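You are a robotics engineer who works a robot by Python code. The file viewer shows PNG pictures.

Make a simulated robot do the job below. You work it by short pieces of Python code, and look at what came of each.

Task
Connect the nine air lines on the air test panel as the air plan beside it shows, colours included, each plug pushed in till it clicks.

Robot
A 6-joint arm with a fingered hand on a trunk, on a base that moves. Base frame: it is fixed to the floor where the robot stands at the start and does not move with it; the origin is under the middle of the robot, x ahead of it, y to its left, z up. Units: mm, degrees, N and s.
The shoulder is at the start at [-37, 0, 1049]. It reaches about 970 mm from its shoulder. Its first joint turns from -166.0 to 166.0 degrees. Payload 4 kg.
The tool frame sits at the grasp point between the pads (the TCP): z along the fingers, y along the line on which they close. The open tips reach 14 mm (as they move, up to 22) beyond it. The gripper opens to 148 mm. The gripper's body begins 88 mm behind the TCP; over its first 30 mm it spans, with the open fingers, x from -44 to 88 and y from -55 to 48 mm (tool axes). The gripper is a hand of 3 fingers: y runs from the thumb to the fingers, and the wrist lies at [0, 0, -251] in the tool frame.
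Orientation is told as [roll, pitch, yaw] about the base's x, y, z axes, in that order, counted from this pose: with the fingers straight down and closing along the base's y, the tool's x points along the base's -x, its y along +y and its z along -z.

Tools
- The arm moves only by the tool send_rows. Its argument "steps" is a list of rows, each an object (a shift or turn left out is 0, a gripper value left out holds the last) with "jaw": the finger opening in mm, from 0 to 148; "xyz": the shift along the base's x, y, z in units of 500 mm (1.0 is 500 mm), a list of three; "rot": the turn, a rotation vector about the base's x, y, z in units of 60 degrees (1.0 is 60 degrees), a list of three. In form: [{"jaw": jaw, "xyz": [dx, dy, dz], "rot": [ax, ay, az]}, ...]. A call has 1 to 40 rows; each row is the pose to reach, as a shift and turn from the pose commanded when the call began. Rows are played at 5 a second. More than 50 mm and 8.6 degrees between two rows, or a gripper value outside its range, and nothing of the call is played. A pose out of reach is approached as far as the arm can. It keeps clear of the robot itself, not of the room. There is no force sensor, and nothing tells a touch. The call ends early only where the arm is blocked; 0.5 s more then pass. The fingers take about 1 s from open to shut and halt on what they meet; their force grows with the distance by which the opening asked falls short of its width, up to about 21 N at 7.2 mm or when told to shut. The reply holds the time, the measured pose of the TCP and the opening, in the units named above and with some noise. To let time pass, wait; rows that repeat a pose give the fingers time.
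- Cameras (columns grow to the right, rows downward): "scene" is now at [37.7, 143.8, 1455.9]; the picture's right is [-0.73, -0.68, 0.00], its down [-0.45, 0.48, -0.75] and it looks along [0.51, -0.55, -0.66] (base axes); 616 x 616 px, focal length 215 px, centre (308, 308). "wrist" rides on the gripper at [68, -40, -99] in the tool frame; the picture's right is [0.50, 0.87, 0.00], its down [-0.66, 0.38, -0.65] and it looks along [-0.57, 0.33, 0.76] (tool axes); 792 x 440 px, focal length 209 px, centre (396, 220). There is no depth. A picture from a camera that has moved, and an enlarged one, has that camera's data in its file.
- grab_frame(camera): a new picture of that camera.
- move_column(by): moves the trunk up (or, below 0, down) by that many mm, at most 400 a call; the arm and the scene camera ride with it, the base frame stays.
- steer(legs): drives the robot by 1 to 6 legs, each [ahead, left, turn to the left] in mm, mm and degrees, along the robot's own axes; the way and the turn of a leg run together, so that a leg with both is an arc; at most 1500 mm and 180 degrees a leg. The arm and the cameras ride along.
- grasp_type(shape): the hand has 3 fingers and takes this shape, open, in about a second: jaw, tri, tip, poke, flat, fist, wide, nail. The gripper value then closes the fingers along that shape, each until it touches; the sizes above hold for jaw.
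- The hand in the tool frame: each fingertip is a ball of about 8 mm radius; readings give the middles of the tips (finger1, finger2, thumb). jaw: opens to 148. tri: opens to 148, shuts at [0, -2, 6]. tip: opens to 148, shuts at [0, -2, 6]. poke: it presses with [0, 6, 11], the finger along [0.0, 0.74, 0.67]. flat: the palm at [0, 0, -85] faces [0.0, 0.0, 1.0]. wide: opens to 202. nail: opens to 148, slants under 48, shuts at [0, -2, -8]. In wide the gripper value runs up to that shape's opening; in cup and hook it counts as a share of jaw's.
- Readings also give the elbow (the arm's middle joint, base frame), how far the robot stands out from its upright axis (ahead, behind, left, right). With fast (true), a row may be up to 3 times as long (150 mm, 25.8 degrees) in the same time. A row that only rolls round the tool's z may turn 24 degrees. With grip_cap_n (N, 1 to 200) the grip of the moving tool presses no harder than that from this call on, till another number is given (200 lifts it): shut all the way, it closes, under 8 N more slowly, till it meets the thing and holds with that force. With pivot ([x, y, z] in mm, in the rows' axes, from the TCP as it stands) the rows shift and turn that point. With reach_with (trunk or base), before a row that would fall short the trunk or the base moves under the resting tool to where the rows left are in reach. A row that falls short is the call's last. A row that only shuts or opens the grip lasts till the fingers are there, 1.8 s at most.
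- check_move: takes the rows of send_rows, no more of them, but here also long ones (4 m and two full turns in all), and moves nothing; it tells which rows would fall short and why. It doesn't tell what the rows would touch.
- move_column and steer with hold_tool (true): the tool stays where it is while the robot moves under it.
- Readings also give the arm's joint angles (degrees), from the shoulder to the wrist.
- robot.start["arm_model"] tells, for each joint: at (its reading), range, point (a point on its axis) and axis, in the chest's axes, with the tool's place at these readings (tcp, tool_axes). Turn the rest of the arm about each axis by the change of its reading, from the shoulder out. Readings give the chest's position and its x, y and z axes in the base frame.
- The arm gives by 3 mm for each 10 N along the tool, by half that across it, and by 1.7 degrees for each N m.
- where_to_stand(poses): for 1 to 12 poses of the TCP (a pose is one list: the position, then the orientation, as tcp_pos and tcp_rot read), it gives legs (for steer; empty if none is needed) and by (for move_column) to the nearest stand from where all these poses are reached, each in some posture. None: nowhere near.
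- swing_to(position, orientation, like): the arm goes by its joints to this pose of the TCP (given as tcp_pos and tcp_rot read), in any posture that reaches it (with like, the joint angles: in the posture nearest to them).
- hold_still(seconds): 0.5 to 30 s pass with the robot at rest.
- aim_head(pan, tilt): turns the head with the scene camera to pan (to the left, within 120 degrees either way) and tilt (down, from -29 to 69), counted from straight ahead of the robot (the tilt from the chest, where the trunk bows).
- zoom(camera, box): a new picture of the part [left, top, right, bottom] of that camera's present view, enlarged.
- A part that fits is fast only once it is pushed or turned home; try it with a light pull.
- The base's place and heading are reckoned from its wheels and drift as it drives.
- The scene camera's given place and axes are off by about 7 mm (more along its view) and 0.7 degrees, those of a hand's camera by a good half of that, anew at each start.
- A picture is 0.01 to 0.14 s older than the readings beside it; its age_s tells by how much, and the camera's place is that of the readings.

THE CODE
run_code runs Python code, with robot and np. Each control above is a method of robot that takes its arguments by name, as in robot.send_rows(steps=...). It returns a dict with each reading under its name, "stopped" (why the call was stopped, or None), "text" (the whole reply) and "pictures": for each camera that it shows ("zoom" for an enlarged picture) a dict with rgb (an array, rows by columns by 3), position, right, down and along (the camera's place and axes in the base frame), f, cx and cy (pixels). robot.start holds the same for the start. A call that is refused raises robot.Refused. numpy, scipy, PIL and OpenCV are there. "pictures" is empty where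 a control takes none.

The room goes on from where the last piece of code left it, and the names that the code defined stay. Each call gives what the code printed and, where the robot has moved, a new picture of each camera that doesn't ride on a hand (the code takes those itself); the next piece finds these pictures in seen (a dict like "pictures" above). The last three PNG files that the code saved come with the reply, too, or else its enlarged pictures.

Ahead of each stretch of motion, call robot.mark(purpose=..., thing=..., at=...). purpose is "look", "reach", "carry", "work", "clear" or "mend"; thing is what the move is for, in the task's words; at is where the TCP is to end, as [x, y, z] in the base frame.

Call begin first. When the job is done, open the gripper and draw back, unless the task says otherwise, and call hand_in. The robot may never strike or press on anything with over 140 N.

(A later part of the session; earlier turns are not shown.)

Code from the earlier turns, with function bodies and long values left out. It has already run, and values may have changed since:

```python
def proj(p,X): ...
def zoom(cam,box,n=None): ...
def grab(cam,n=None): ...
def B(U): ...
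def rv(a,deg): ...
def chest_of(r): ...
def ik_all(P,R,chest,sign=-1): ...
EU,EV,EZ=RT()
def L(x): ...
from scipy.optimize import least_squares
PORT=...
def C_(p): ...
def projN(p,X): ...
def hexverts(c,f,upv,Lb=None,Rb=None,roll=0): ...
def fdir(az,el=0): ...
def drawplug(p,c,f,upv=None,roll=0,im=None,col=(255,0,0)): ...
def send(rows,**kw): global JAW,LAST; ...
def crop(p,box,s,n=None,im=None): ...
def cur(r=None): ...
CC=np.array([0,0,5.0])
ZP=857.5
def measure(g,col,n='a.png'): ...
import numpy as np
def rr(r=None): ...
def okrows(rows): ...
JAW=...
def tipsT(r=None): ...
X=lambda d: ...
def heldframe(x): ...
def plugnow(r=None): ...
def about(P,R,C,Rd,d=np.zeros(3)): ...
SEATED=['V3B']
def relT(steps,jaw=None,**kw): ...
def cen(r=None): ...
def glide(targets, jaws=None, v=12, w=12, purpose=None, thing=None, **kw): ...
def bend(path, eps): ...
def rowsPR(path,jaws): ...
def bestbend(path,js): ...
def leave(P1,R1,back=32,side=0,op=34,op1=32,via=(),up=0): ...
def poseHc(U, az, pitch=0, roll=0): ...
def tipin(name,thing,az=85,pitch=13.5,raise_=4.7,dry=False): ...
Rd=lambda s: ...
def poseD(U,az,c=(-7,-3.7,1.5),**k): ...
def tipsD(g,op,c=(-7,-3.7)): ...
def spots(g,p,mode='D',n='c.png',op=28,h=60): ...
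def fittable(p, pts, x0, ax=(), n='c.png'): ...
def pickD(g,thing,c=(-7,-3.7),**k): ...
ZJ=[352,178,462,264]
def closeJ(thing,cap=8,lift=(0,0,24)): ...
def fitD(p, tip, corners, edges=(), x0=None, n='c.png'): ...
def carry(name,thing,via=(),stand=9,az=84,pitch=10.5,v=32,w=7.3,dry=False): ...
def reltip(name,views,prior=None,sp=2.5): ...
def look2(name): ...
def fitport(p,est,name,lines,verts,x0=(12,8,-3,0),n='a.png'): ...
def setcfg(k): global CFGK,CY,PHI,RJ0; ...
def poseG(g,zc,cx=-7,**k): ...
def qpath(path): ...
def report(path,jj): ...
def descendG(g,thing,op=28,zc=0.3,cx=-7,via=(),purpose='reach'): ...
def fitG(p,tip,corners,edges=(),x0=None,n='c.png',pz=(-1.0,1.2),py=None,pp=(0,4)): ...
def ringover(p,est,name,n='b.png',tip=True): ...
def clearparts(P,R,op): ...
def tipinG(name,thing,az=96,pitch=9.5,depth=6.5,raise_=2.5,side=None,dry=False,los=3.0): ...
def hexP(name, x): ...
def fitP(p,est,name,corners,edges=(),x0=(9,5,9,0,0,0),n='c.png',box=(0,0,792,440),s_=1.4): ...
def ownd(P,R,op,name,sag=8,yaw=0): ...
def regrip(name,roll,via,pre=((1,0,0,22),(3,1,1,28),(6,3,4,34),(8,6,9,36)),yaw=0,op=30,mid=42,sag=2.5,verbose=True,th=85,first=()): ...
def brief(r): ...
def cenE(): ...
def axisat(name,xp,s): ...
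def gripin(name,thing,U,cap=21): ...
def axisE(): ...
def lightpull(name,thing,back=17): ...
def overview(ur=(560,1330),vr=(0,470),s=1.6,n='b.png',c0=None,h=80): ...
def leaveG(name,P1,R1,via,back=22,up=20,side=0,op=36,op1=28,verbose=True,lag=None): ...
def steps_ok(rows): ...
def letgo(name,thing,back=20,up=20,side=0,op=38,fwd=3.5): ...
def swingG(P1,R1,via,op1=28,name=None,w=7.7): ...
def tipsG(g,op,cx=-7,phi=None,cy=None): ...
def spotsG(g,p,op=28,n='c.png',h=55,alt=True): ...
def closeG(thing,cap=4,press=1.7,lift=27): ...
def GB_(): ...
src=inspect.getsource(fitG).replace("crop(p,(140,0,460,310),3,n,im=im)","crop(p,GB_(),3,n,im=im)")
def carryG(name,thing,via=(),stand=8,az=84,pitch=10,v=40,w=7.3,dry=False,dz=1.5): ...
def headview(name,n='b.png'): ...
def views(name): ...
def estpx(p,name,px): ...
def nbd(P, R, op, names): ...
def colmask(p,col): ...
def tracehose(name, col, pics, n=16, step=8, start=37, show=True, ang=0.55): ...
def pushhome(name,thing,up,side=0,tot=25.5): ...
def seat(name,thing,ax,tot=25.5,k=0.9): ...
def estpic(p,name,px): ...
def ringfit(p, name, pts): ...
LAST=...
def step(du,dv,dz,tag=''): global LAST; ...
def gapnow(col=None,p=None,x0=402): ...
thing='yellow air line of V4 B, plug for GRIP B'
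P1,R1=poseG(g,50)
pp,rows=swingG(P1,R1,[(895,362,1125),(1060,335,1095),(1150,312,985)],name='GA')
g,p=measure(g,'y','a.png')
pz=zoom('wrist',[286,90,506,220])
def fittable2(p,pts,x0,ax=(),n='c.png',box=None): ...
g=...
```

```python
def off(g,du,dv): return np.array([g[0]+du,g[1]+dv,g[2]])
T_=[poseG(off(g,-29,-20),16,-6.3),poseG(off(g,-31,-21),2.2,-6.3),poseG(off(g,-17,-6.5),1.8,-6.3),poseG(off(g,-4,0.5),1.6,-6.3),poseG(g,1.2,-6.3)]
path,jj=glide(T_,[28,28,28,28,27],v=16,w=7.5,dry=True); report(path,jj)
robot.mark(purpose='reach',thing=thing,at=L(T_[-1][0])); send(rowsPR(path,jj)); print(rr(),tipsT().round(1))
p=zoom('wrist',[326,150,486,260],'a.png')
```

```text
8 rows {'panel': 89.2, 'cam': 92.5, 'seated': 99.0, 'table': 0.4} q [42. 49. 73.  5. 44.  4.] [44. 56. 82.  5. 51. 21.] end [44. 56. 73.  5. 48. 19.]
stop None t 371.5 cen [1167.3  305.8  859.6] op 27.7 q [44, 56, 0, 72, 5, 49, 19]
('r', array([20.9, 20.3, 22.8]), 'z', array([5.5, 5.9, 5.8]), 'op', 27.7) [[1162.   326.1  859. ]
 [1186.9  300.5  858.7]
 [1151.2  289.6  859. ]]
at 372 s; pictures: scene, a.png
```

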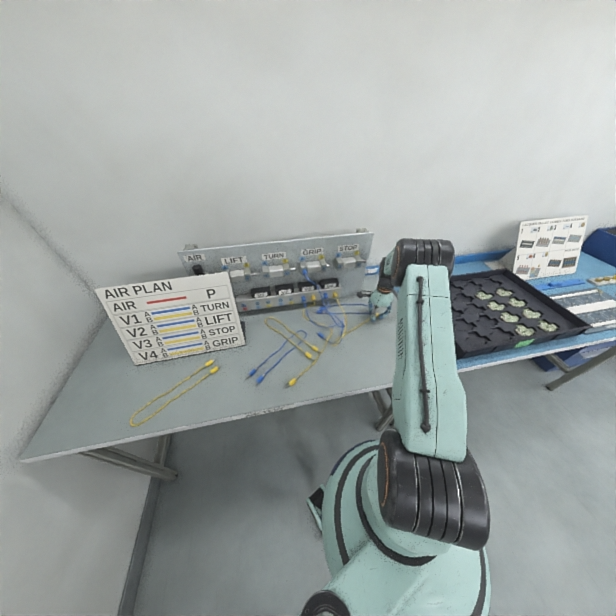

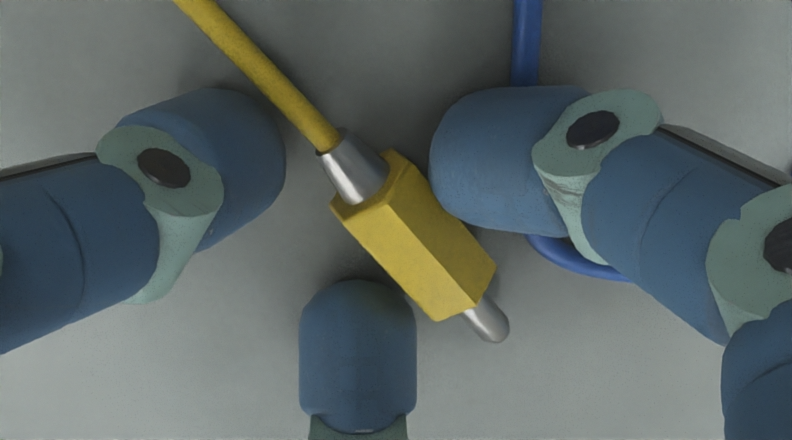

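```python
def closeG(thing,cap=10,shift=(0,0),lift=24,g=None):
    d=np.zeros(3) if g is None else fdir(g[2])*shift[0]+fdir(g[2]+90)*shift[1]
    rows=([dict(jaw=JAW,xyz=X(d))] if np.linalg.norm(d)>0.3 else [])+[dict(jaw=3,xyz=X(d))]*2
    r=send(rows,grip_cap_n=cap); print(rr(),tipsT()[:,2].round(1))
    p1=zoom('wrist',ZJ)
    robot.mark(purpose='carry',thing=thing,at=L(cur()[0]+EZ*lift))
    relT([(0,0,z) for z in (1,2.3,4.5,9,17,lift)],3); print(rr(),tipsT()[:,2].round(1))
    p2=zoom('wrist',ZJ); bx=GB_(); crop(p1,bx,3,'b.png'); crop(p2,bx,3,'a.png'); return p1,p2
p1,p2=closeG(thing,shift=(2.2,0.8),g=g)
```

```text
stop None t 372.6 cen [1169.3  309.1  860. ] op 16.3 q [44, 56, 0, 71, 5, 49, 19]
('r', array([17. , 13.5, 14.8]), 'z', array([6.5, 5.1, 6.7]), 'op', 16.3) [858.4 859.9 858.4]
stop None t 374.1 cen [1170.6  307.8  881.6] op 16.2 q [44, 54, 0, 72, 4, 51, 20]
('r', array([17.4,  9.5, 13.3]), 'z', array([6. , 3.7, 4.4]), 'op', 16.2) [880.5 882.9 882.2]
at 374 s; pictures: scene, b.png, a.png
```

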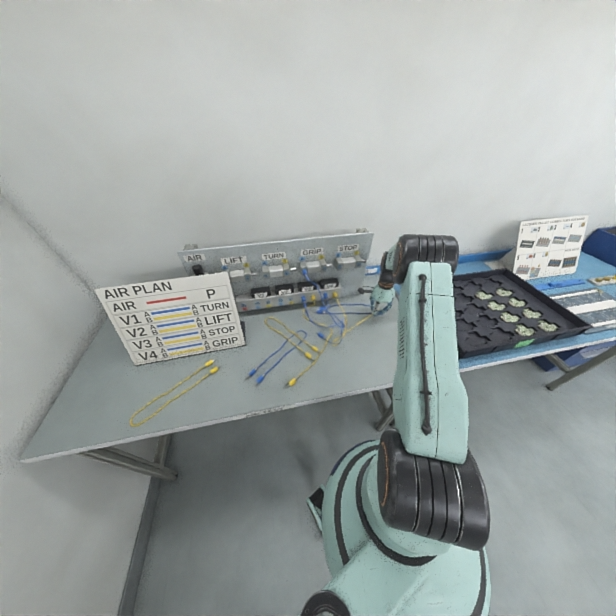

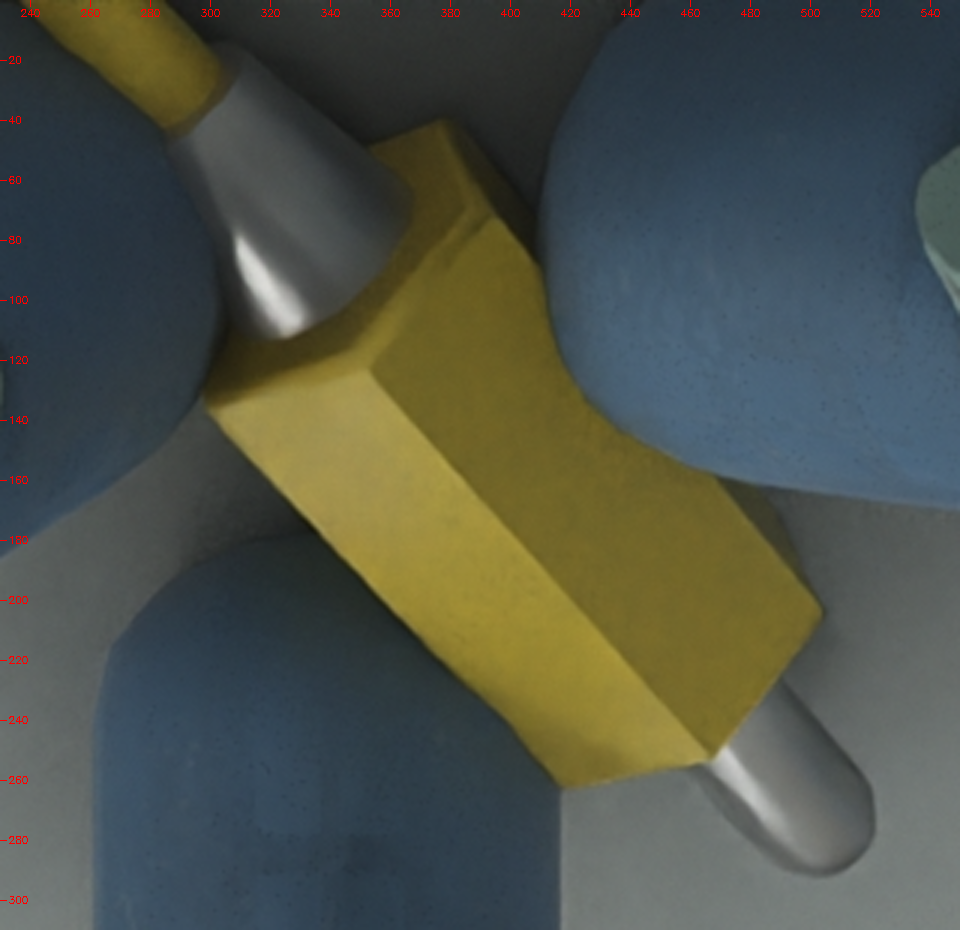

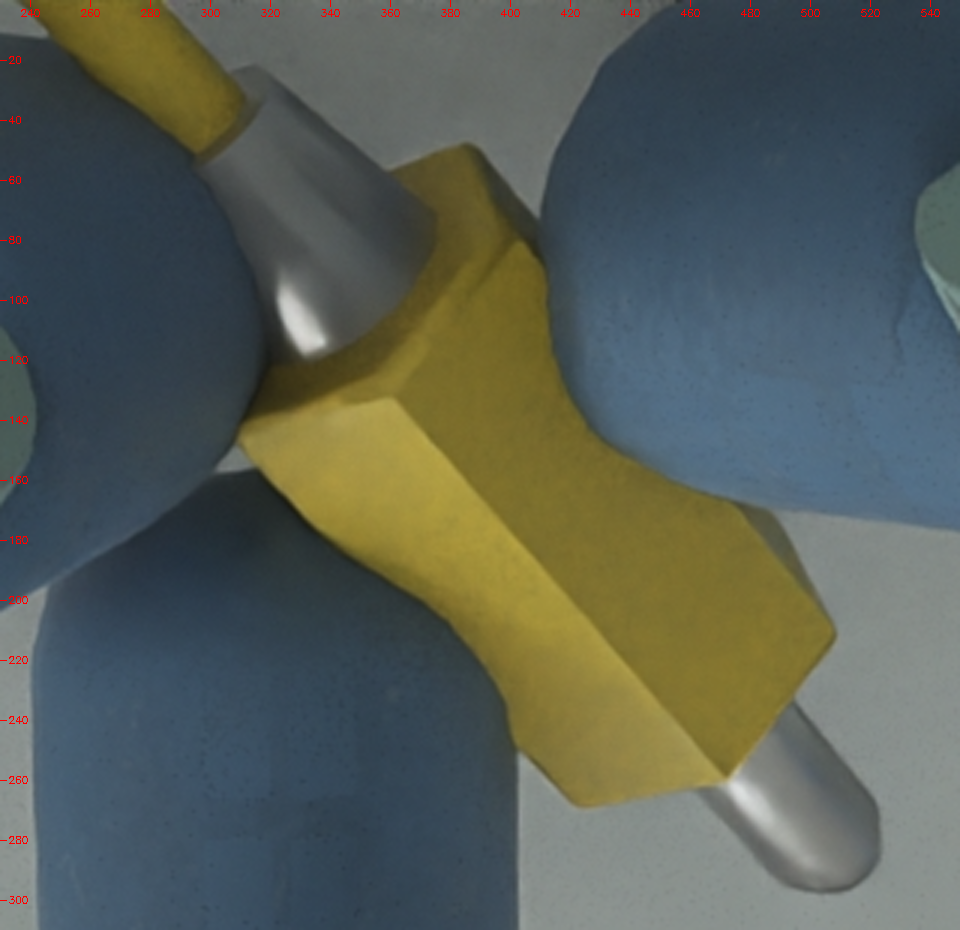

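```python
src=src.replace('for ro in (0,-12,12)','for ro in (0,-12,12,-27,27)').replace('x[5]/20','x[5]/40'); exec(src)
x2=fitG(p2,(504,279),[(423,269),(472,260),(508,211),(309,145),(360,133),(403,80),(385,48)],n='c.png',pz=(-1,2),pp=(-2,6),py=(4,1.5))
HT,HR=heldframe(x2); print(plugnow()); pt=PORT['GB']
via=[poseHc([1130,325,950],42,12),poseHc([1040,338,1060],72,20),poseHc([965,345,1122],92,18)]
p3=carryG('GB',thing,via,az=90,pitch=1)
```

```text
in hand [ 7.6  4.  -0.4 -1.2 -1.3 19.2] tip [35.6  3.4 -1. ] cost 6.3
(array([1202.6,  323.7,  879.7]), np.float64(19.7), np.float64(-1.4))
15 rows {'panel': 12.4, 'cam': 96.0, 'seated': 42.3, 'table': 30.5} q [ 24.  20.  62.  -7.  32. -36.] [43. 52. 97.  7. 70. 18.] end [ 24.  41.  62.   2.  70. -29.]
tip v max 414.0
stop None t 377.7 cen [ 954.7  378.5 1065.8] op 16.1 q [24, 41, 0, 62, 3, 70, -29]
('r', array([16.9,  9.5, 11.9]), 'z', array([6.2, 3.7, 5.4]), 'op', 16.1)
GB [-1.1 -0.   1.1] 0.81 0.55
SA [-1.2 -0.   0.8] 0.83 0.61
TB [-0.1 -0.   1.4] 0.83 0.57
SB [ 1.9 -0.  -1.6] 0.13 -0.0
fix (table axes) [ 0.5 -0.6 -0.2] [-0.  0.  0.] cost 0.1
(array([ 949.8,  413.3, 1066.2]), np.float64(90.1), np.float64(1.0))
at 378 s; pictures: scene, c.png, a.png, b.png
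```

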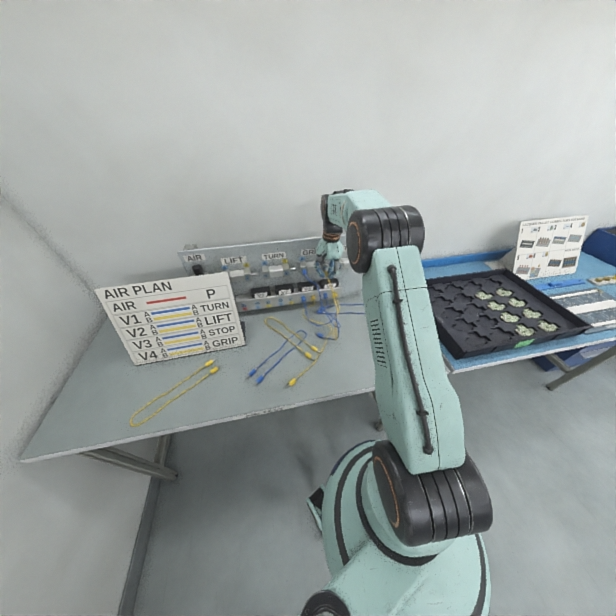

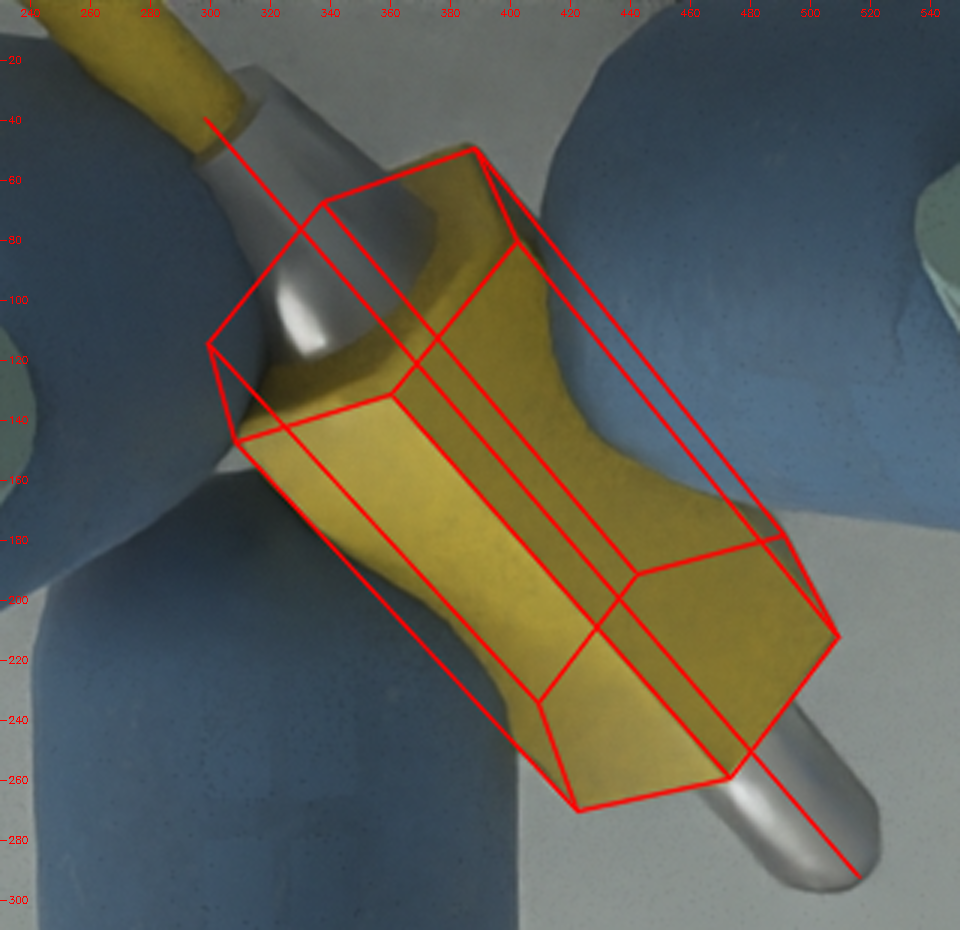

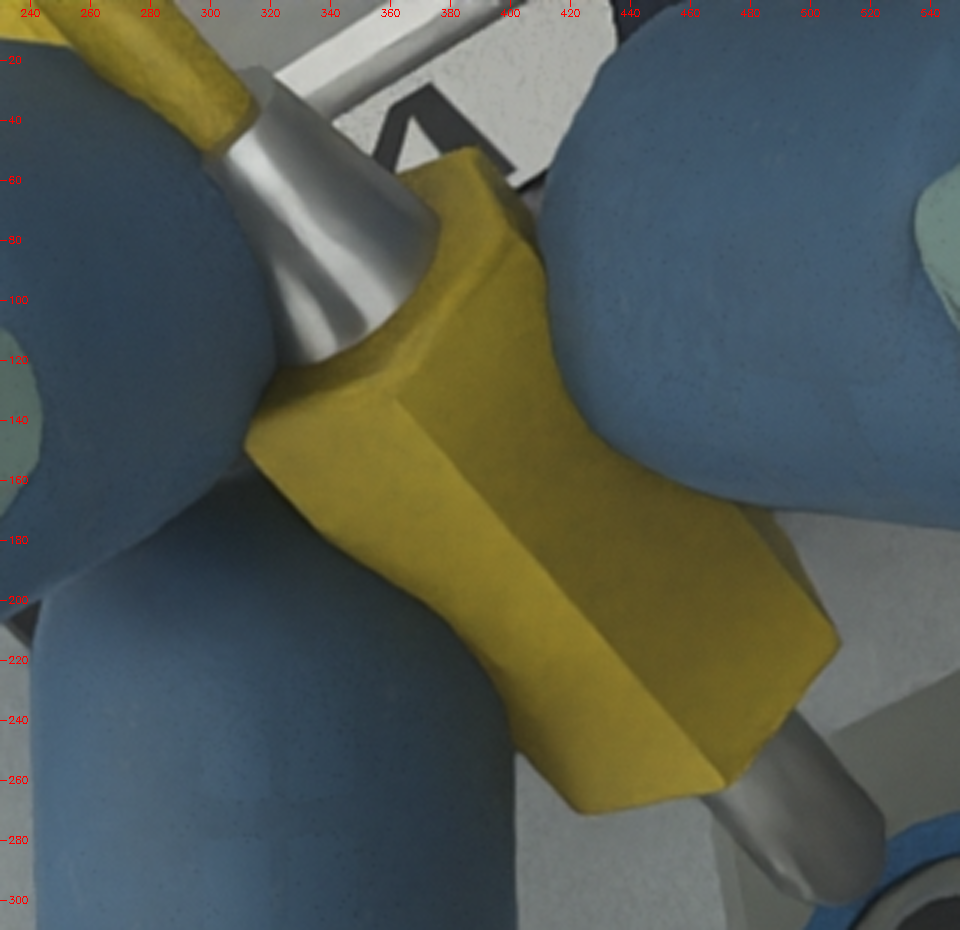

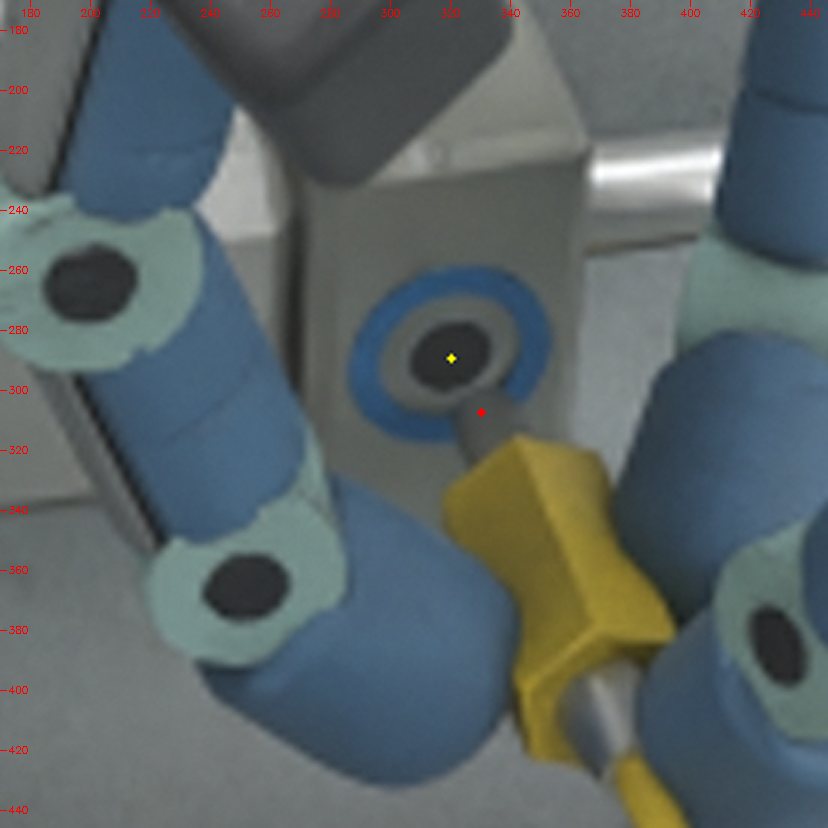

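```python
x3=fitG(p3,(506,283),[(425,271),(473,262),(510,214),(311,148),(361,132),(404,81),(388,49)],n='c.png',pz=(-0.5,1.5),pp=(-1,5),py=(4,1.5))
HT,HR=heldframe(x3); print(plugnow())
S=grab('scene'); c=proj(C_(S),B(pt)); ph=zoom('scene',[c[0]-18,c[1]-16,c[0]+18,c[1]+20]); q=C_(ph); P,R=cur()
print('head: nose end',proj(q,P+R@(HT-3*HR[:,0])),'port',proj(q,B(pt)))
tipinG('GB',thing,az=90,pitch=0.3,depth=10.5,raise_=0.2)
pw=views('GB')
```

```text
in hand [ 8.   4.  -0.4 -1.  -0.3 19.1] tip [36.   3.5 -0.5] cost 4.7
(array([ 949.7,  413.7, 1066.7]), np.float64(90.2), np.float64(2.0))
head: nose end [332.2 311.6] port [319.9 289.4]
sight [ 0.3  0.7 -0.7] (np.float64(-1.1), np.float64(-1.1), np.float64(12.8)) from [ 0.2 -8.1  1. ]
stop None t 379.8 cen [ 953.1  396.9 1066.5] op 16.1 q [24, 47, 0, 52, 2, 76, -29]
('r', array([16.9,  8.8, 13.7]), 'z', array([5.3, 2.6, 4.8]), 'op', 16.1) (array([ 948.9,  432.8, 1065.5]), np.float64(90.1), np.float64(0.3))
at 380 s; pictures: scene, c.png, a.png, b.png
```

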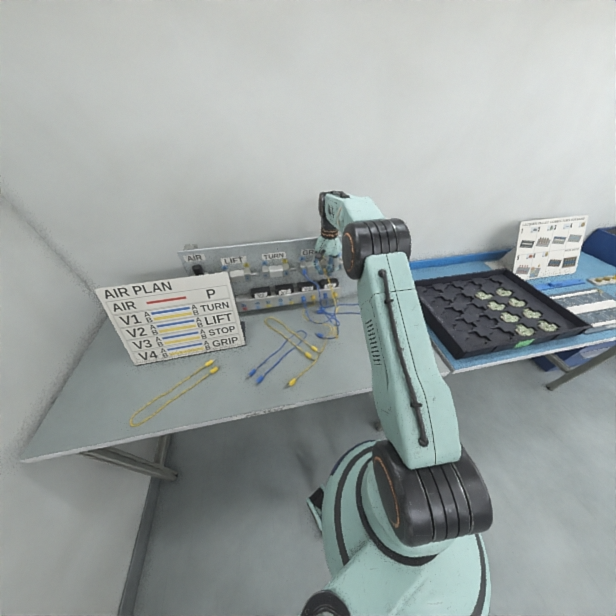

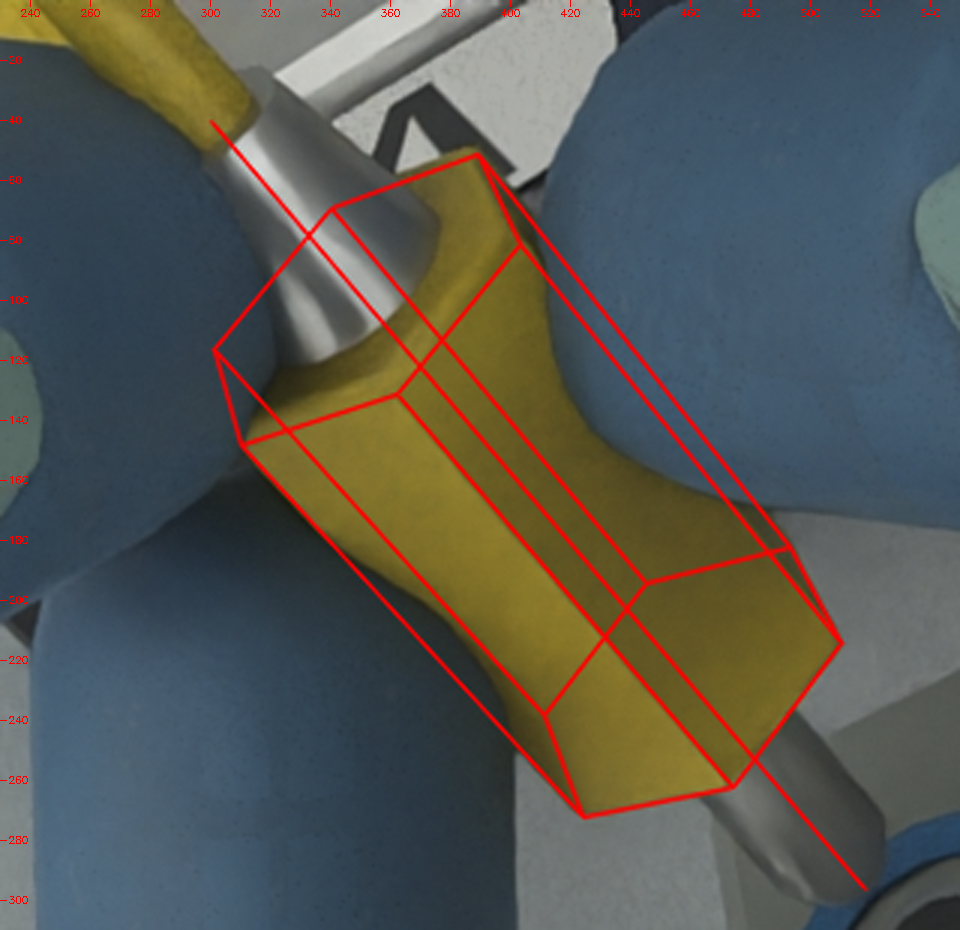

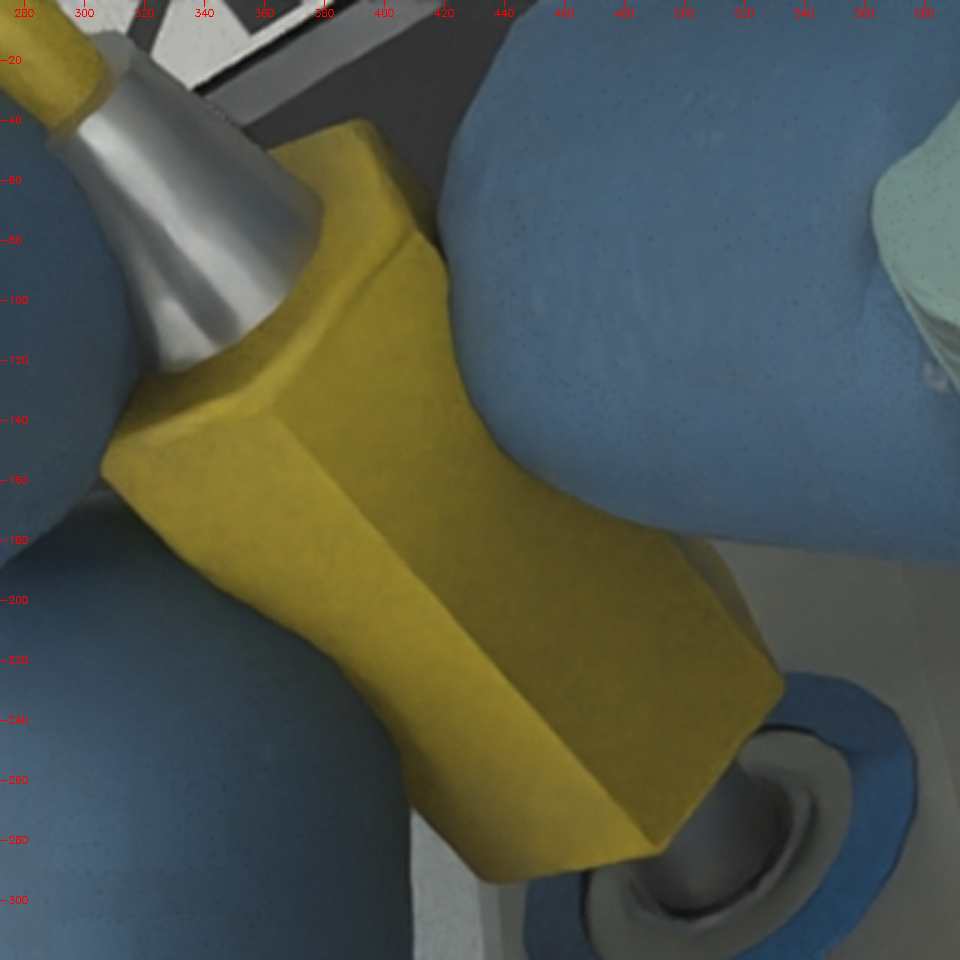

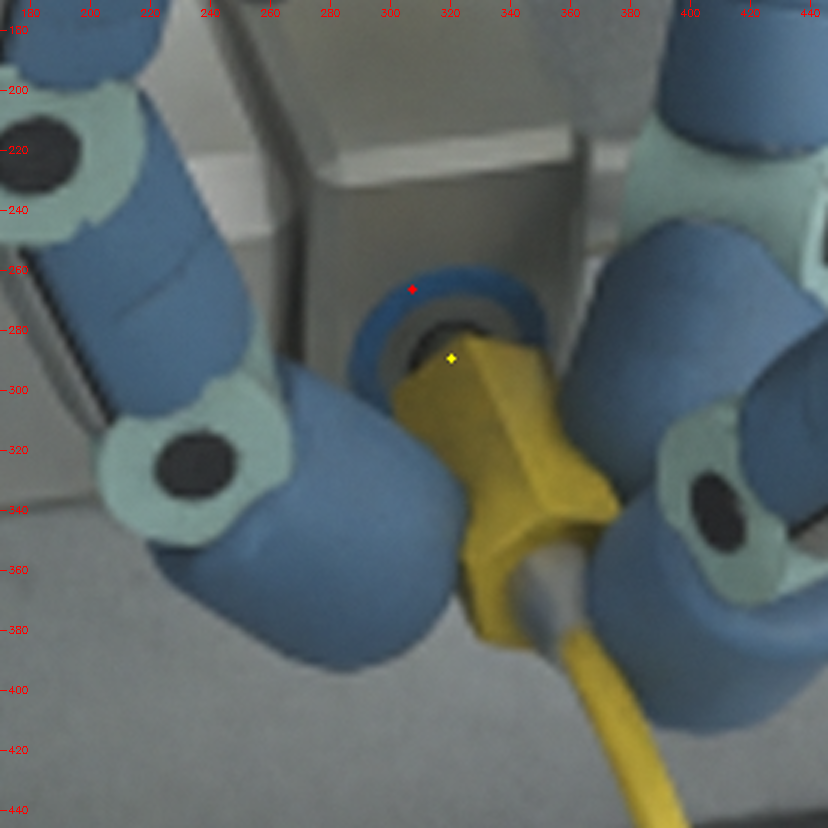

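```python
robot.mark(purpose='work',thing=thing,at=L(cur()[0]+EV*8))
c0=cen(); relT([(0,a,0) for a in (2,5,8,10.5,11.5)],3,grip_cap_n=15); print(rr(),(cen()-c0).round(1))
pw=views('GB')
```

```text
stop None t 381.1 cen [ 953.6  406.5 1065.7] op 14.6 q [24, 49, 0, 46, 2, 79, -28]
('r', array([16.1,  7.9, 14.2]), 'z', array([6.8, 2.3, 4.7]), 'op', 14.6) [ 0.6  9.6 -0.8]
at 381 s; pictures: scene, a.png, b.png
```

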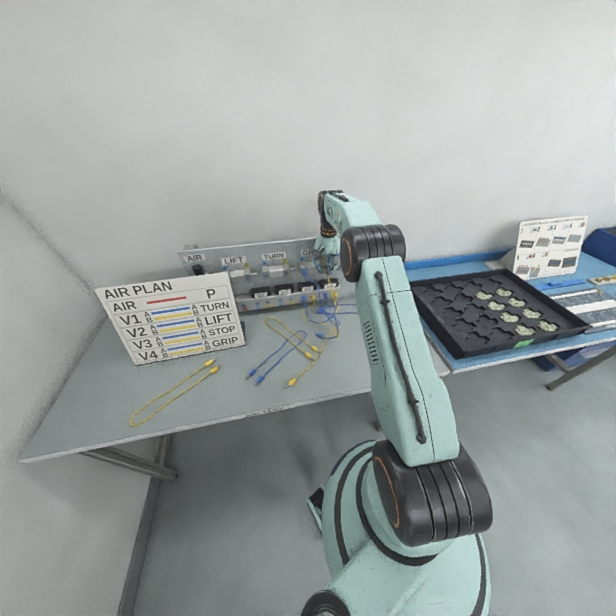

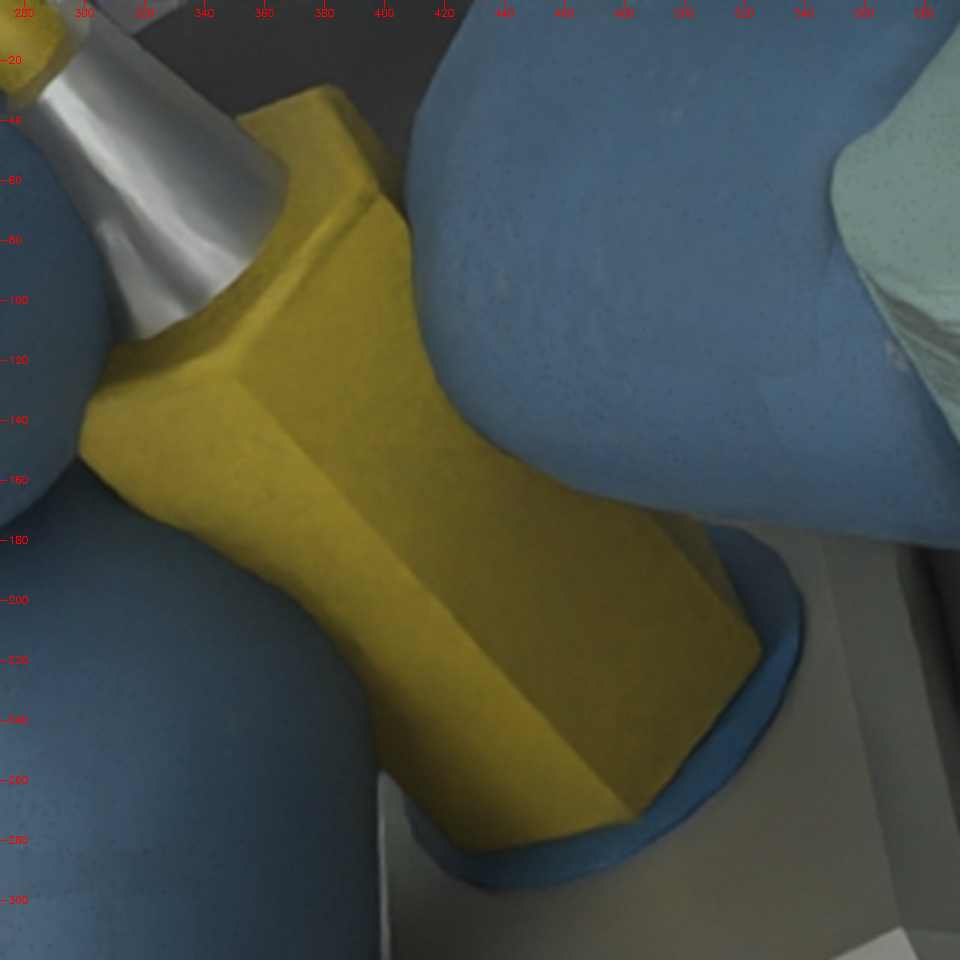

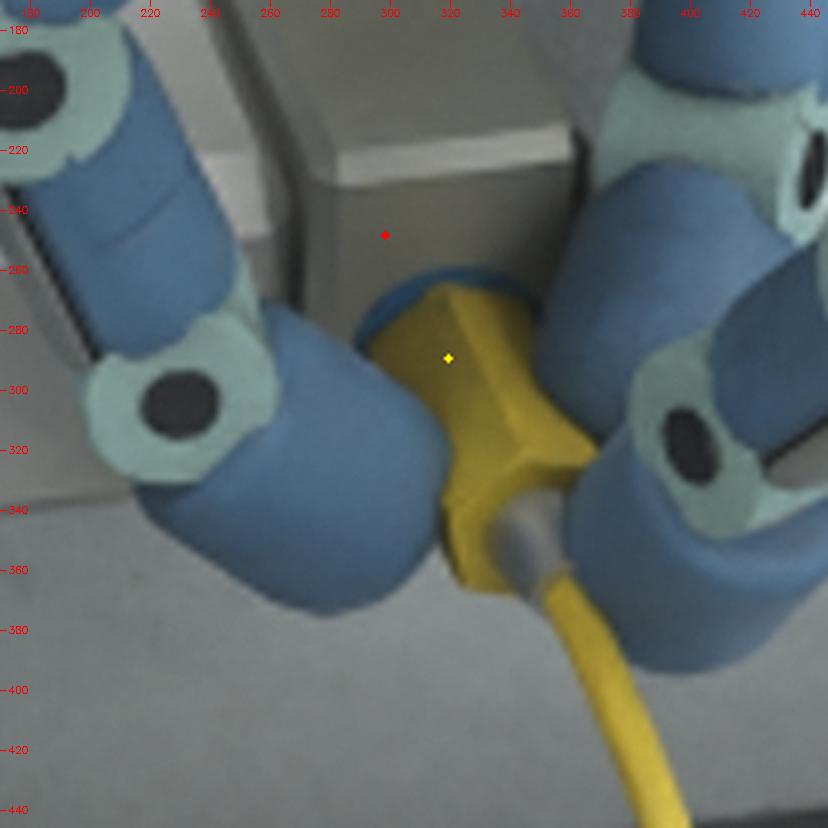

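```python
pw0=pw
c0=cen(); relT([(0,a,0) for a in (2,4,4.5)],3); print(rr(),(cen()-c0).round(1))
pw=zoom('wrist',[350,180,460,255]); crop(pw0,(380,160,570,320),5,'a.png'); crop(pw,(380,160,570,320),5,'b.png')
```

```text
stop None t 381.8 cen [ 952.8  406.8 1066.1] op 14.4 q [24, 50, 0, 44, 2, 80, -28]
('r', array([16.8,  8.7, 14.7]), 'z', array([6.1, 1.1, 5.7]), 'op', 14.4) [-0.8  0.3  0.4]
at 382 s; pictures: scene, a.png, b.png
```

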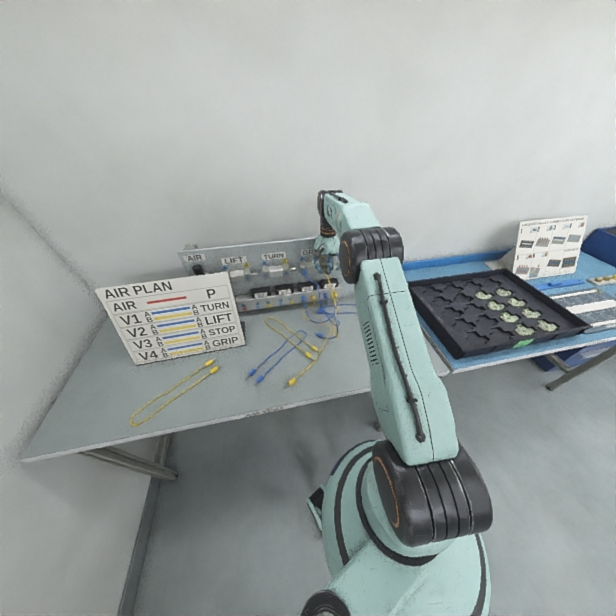

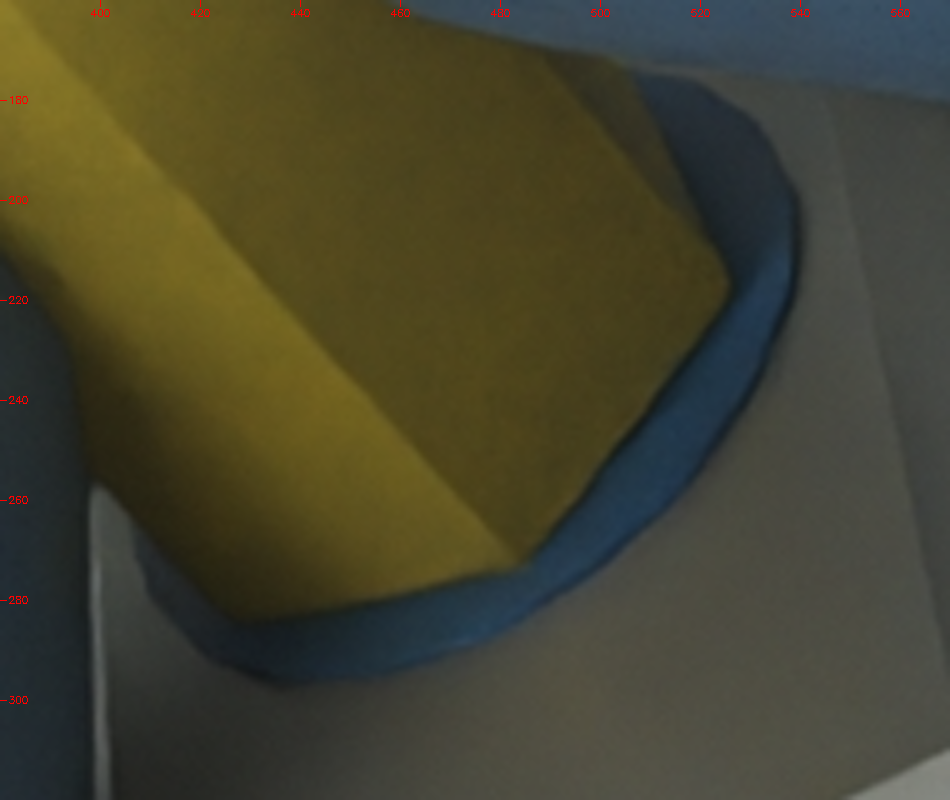

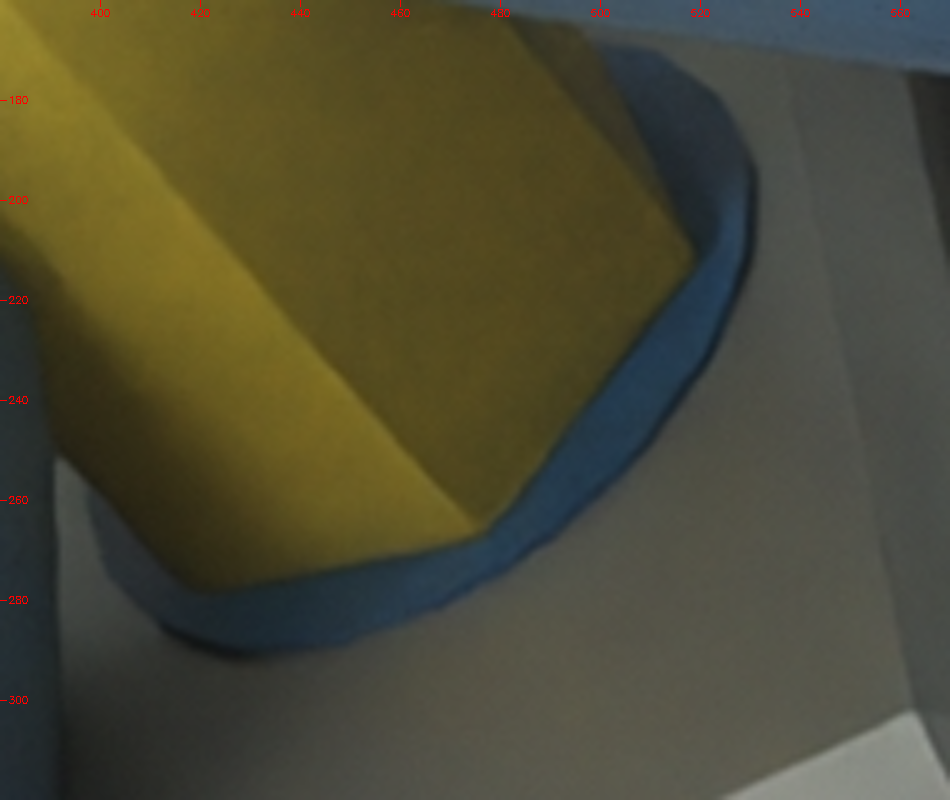

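```python
def letgoJ(name,thing,ease=5,back=30,up=40,side=0):
    robot.mark(purpose='clear',thing=thing,at=L(cur()[0]-EV*(back+ease)+EZ*up+EU*side))
    P,R=cur(); Cb=B(cen())
    path=[about(P,R,Cb,rv(EU,a),-EV*b+EZ*c+EU*side*s) for a,b,c,s in ((0,ease*0.7,0,0),(0.5,ease+1,0,0),(2,ease+2,1,0),(4,ease+6,7,0.1),(6,ease+back*0.55,up*0.55,0.55),(7,ease+back,up,1))]
    send(rowsPR(path,[JAW,19,25,30,32,32]))
letgoJ('GB',thing,back=35,up=45)
SEATED.append('GB')
ph=overview((700,1260),(20,520),1.9,c0=[980,270,890],h=70); Wd=grab('wrist','a.png')
```

```text
stop None t 383.4 cen [ 953.1  373.4 1112. ] op 32.8 q [24, 34, 0, 68, 3, 66, -29]
at 383 s; pictures: scene, b.png, a.png
```

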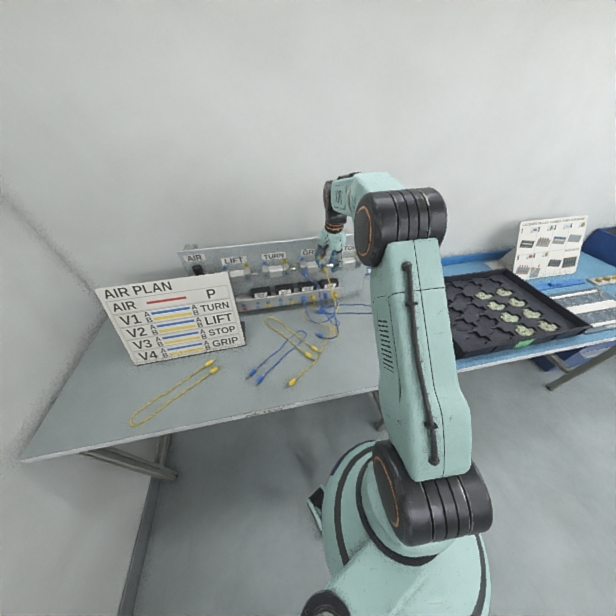

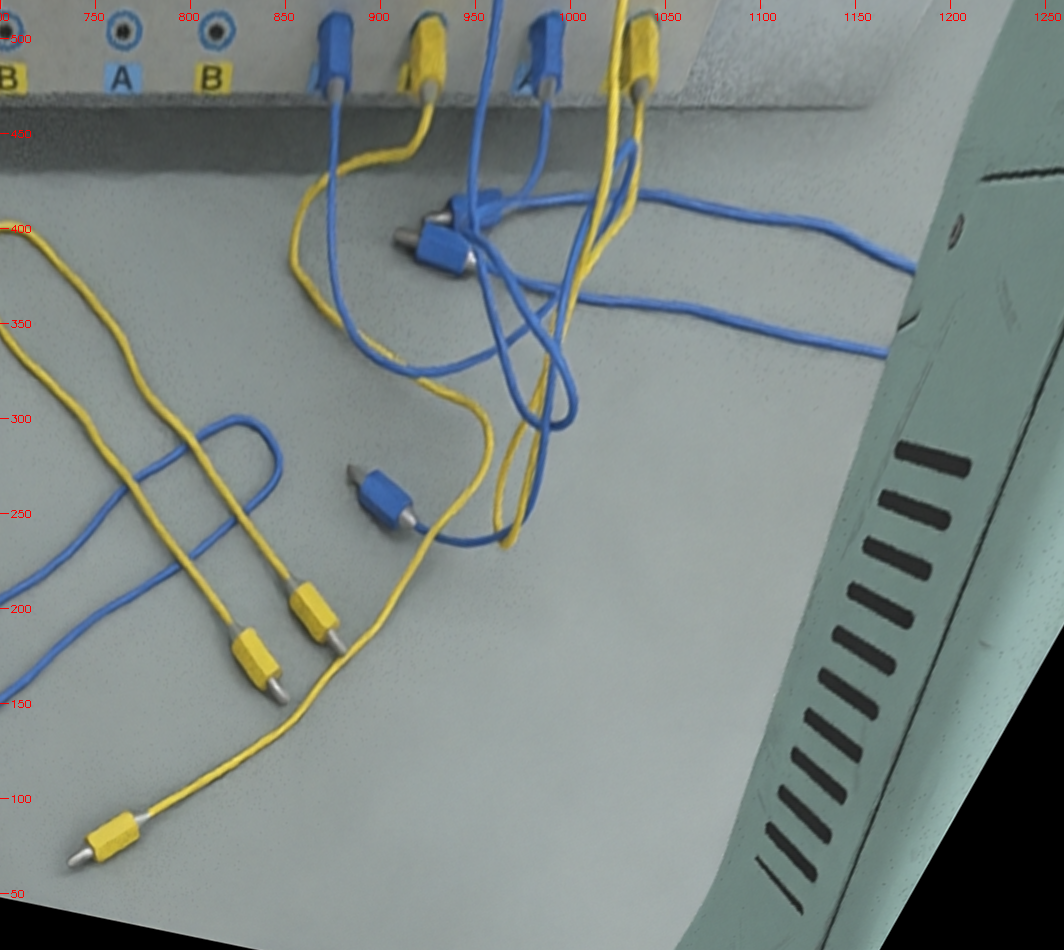

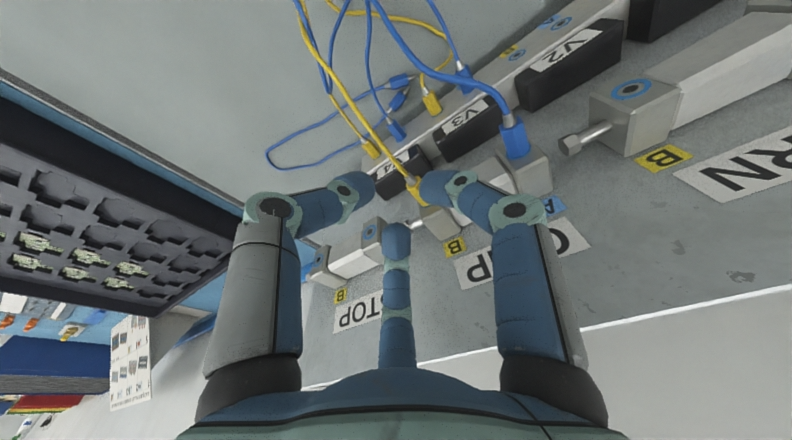

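```python
setcfg('B'); ch=chest_of(LAST)
for gg,zc in (([757,78,205],1),([757,78,205],45),([757,78,210],1),([850,55,255],35),([1000,70,310],55),([1130,140,355],100),([1170,250,400],200),([1110,345,445],240),([1099,388,450],210)):
    P,R=poseG(gg,zc); print(gg,zc,ik_all(P,R,ch,1).round(0))
```

```text
[757, 78, 205] 1 [ -4.  31. 129.  -1.  15. 174.]
[757, 78, 205] 45 [ -4.  24. 130.  -1.  21. 173.]
[757, 78, 210] 1 [ -4.  31. 129.  -1.  15. 169.]
[850, 55, 255] 35 [  9.  22. 138.   3.  15. 106.]
[1000, 70, 310] 55 [ 34.  21. 134.   8.  21.  23.]
[1130, 140, 355] 100 [ 48.  26. 113.   6.  38. -34.]
[1170, 250, 400] 200 [ 47.  31.  83.   4.  62. -75.]
[1110, 345, 445] 240 [  39.   40.   60.    3.   76. -111.]
[1099, 388, 450] 210 [  37.   49.   47.    3.   79. -113.]
at 383 s; pictures: none, as the robot has not moved
```

```python
thing='yellow air line of V3 B, plug for STOP B'; g=np.array([757,78,205.])
def poseL(g,zc,cx=-7,lean=0):
    P,R=poseG(g,zc,cx); return about(P,R,P+R@CC,rv(EV,lean))
for ln_ in (-1.5,1.5): print(ln_,ik_all(*poseL([757,78,207],1,lean=ln_),ch,1).round(0),ik_all(*poseL([757,78,207],45,lean=ln_),ch,1).round(0))
P0,R0=cur(); P1,R1=poseL([757,78,212],48)
def rollto(R0,deg,P): 
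    return (B(P)-rv(EZ,deg)@R0@CC,rv(EZ,deg)@R0)
Rv=poseG([0,0,16.8],0)[1]
T_=[rollto(Rv,-35,[925,300,1135]),rollto(Rv,-110,[815,150,1060]),(P1,R1)]
path,jj=glide(T_,[30,28,28],v=42,w=8,dry=True); report(path,jj); rows=rowsPR(path,jj); print(okrows(rows),steps_ok(rows))
```

```text
-1.5 [ -5.  31. 129.  -6.  16. 178.] [ -5.  24. 129.  -5.  22. 176.]
1.5 [ -3.  31. 130.   5.  14. 165.] [ -3.  24. 130.   3.  20. 167.]
23 rows {'panel': 42.1, 'cam': 152.7, 'seated': 41.8, 'table': 47.2} q [ -4.  11.  68.  -1.  22. -24.] [ 24.  33. 130.   2.  73. 166.] end [ -4.  24. 130.  -1.  22. 166.]
True True
at 383 s; pictures: scene
```

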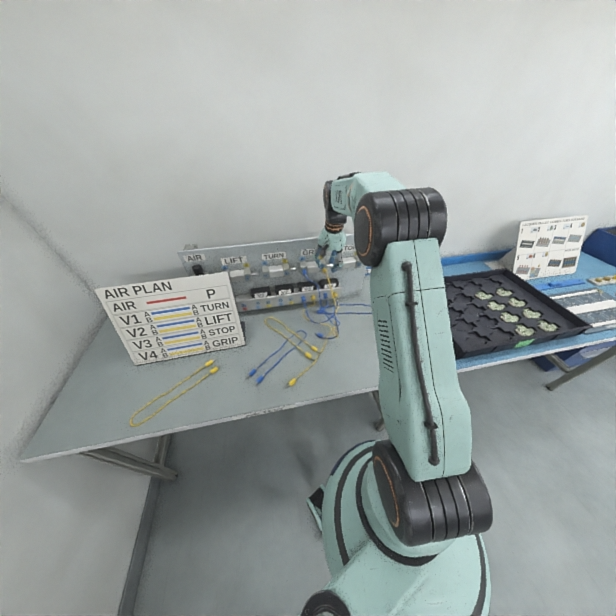

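```python
robot.mark(purpose='reach',thing=thing,at=L(poseG(g,1)[0]))
send(rows); COL='y'
g,p=measure(g,'y','a.png'); print(LAST['joint angles'],[l for l in LAST['text'].split('\n') if 'allow' in l])
```

```text
stop None t 388.5 cen [765.9  79.7 904.5] op 27.6 q [-4, 24, 0, 130, -1, 22, 166]
plug [758.3  73.9 215.  857.5] 0.5
[-3.5, 23.6, 0.0, 129.5, -1.0, 21.7, 166.0] ["joints allow a turn about the tool's z of: [0.0, -340.0]"]
at 388 s; pictures: scene, a.png
```

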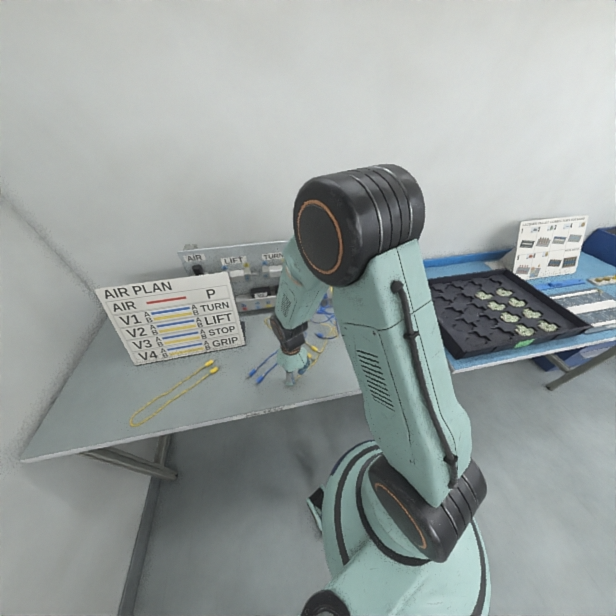

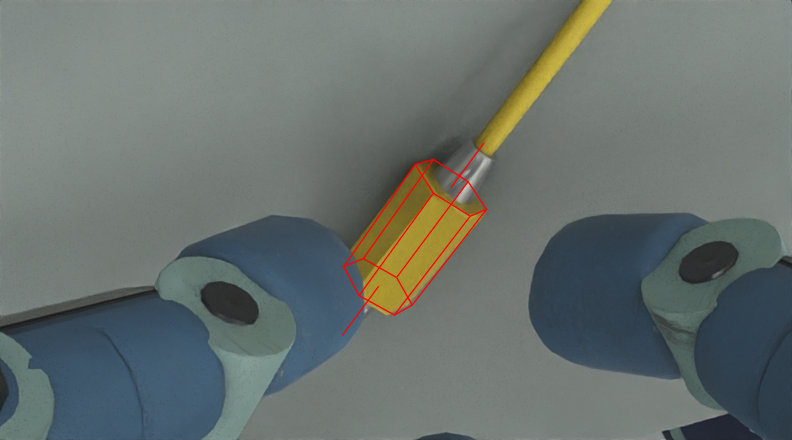

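```python
g=np.array([758.2,73.8,214.3])
descendG(g,thing,op=27,zc=1.0,cx=-6.3)
pa=zoom('wrist',ZJ); crop(pa,GB_(),3,'c.png')
p1,p2=closeG(thing)
```

```text
5 rows {'panel': 292.9, 'cam': 258.9, 'seated': 99.0, 'table': 0.2} q [ -4.  24. 130.  -1.  14. 165.] [ -4.  31. 130.  -1.  21. 165.] end [ -4.  31. 130.  -1.  14. 165.]
stop None t 389.7 cen [764.4  75.  861. ] op 26.9 q [-4, 30, 0, 130, -3, 14, 166]
('r', array([22.2, 20.8, 21.9]), 'z', array([6.1, 6.1, 5.7]), 'op', 26.9) [860.  859.7 860.4]
stop None t 390.9 cen [764.6  75.4 861. ] op 17.3 q [-4, 30, 0, 130, -3, 14, 166]
('r', array([13.9, 10.9, 16.5]), 'z', array([4.4, 2.9, 6.7]), 'op', 17.3) [861.6 863.  859.4]
stop None t 392.7 cen [765.7  73.9 884.2] op 14.2 q [-4, 26, 0, 130, -2, 17, 166]
('r', array([11.6,  9.5, 14.5]), 'z', array([3.7, 3.6, 6. ]), 'op', 14.2) [885.5 885.5 883.3]
at 393 s; pictures: scene, c.png, b.png, a.png
```

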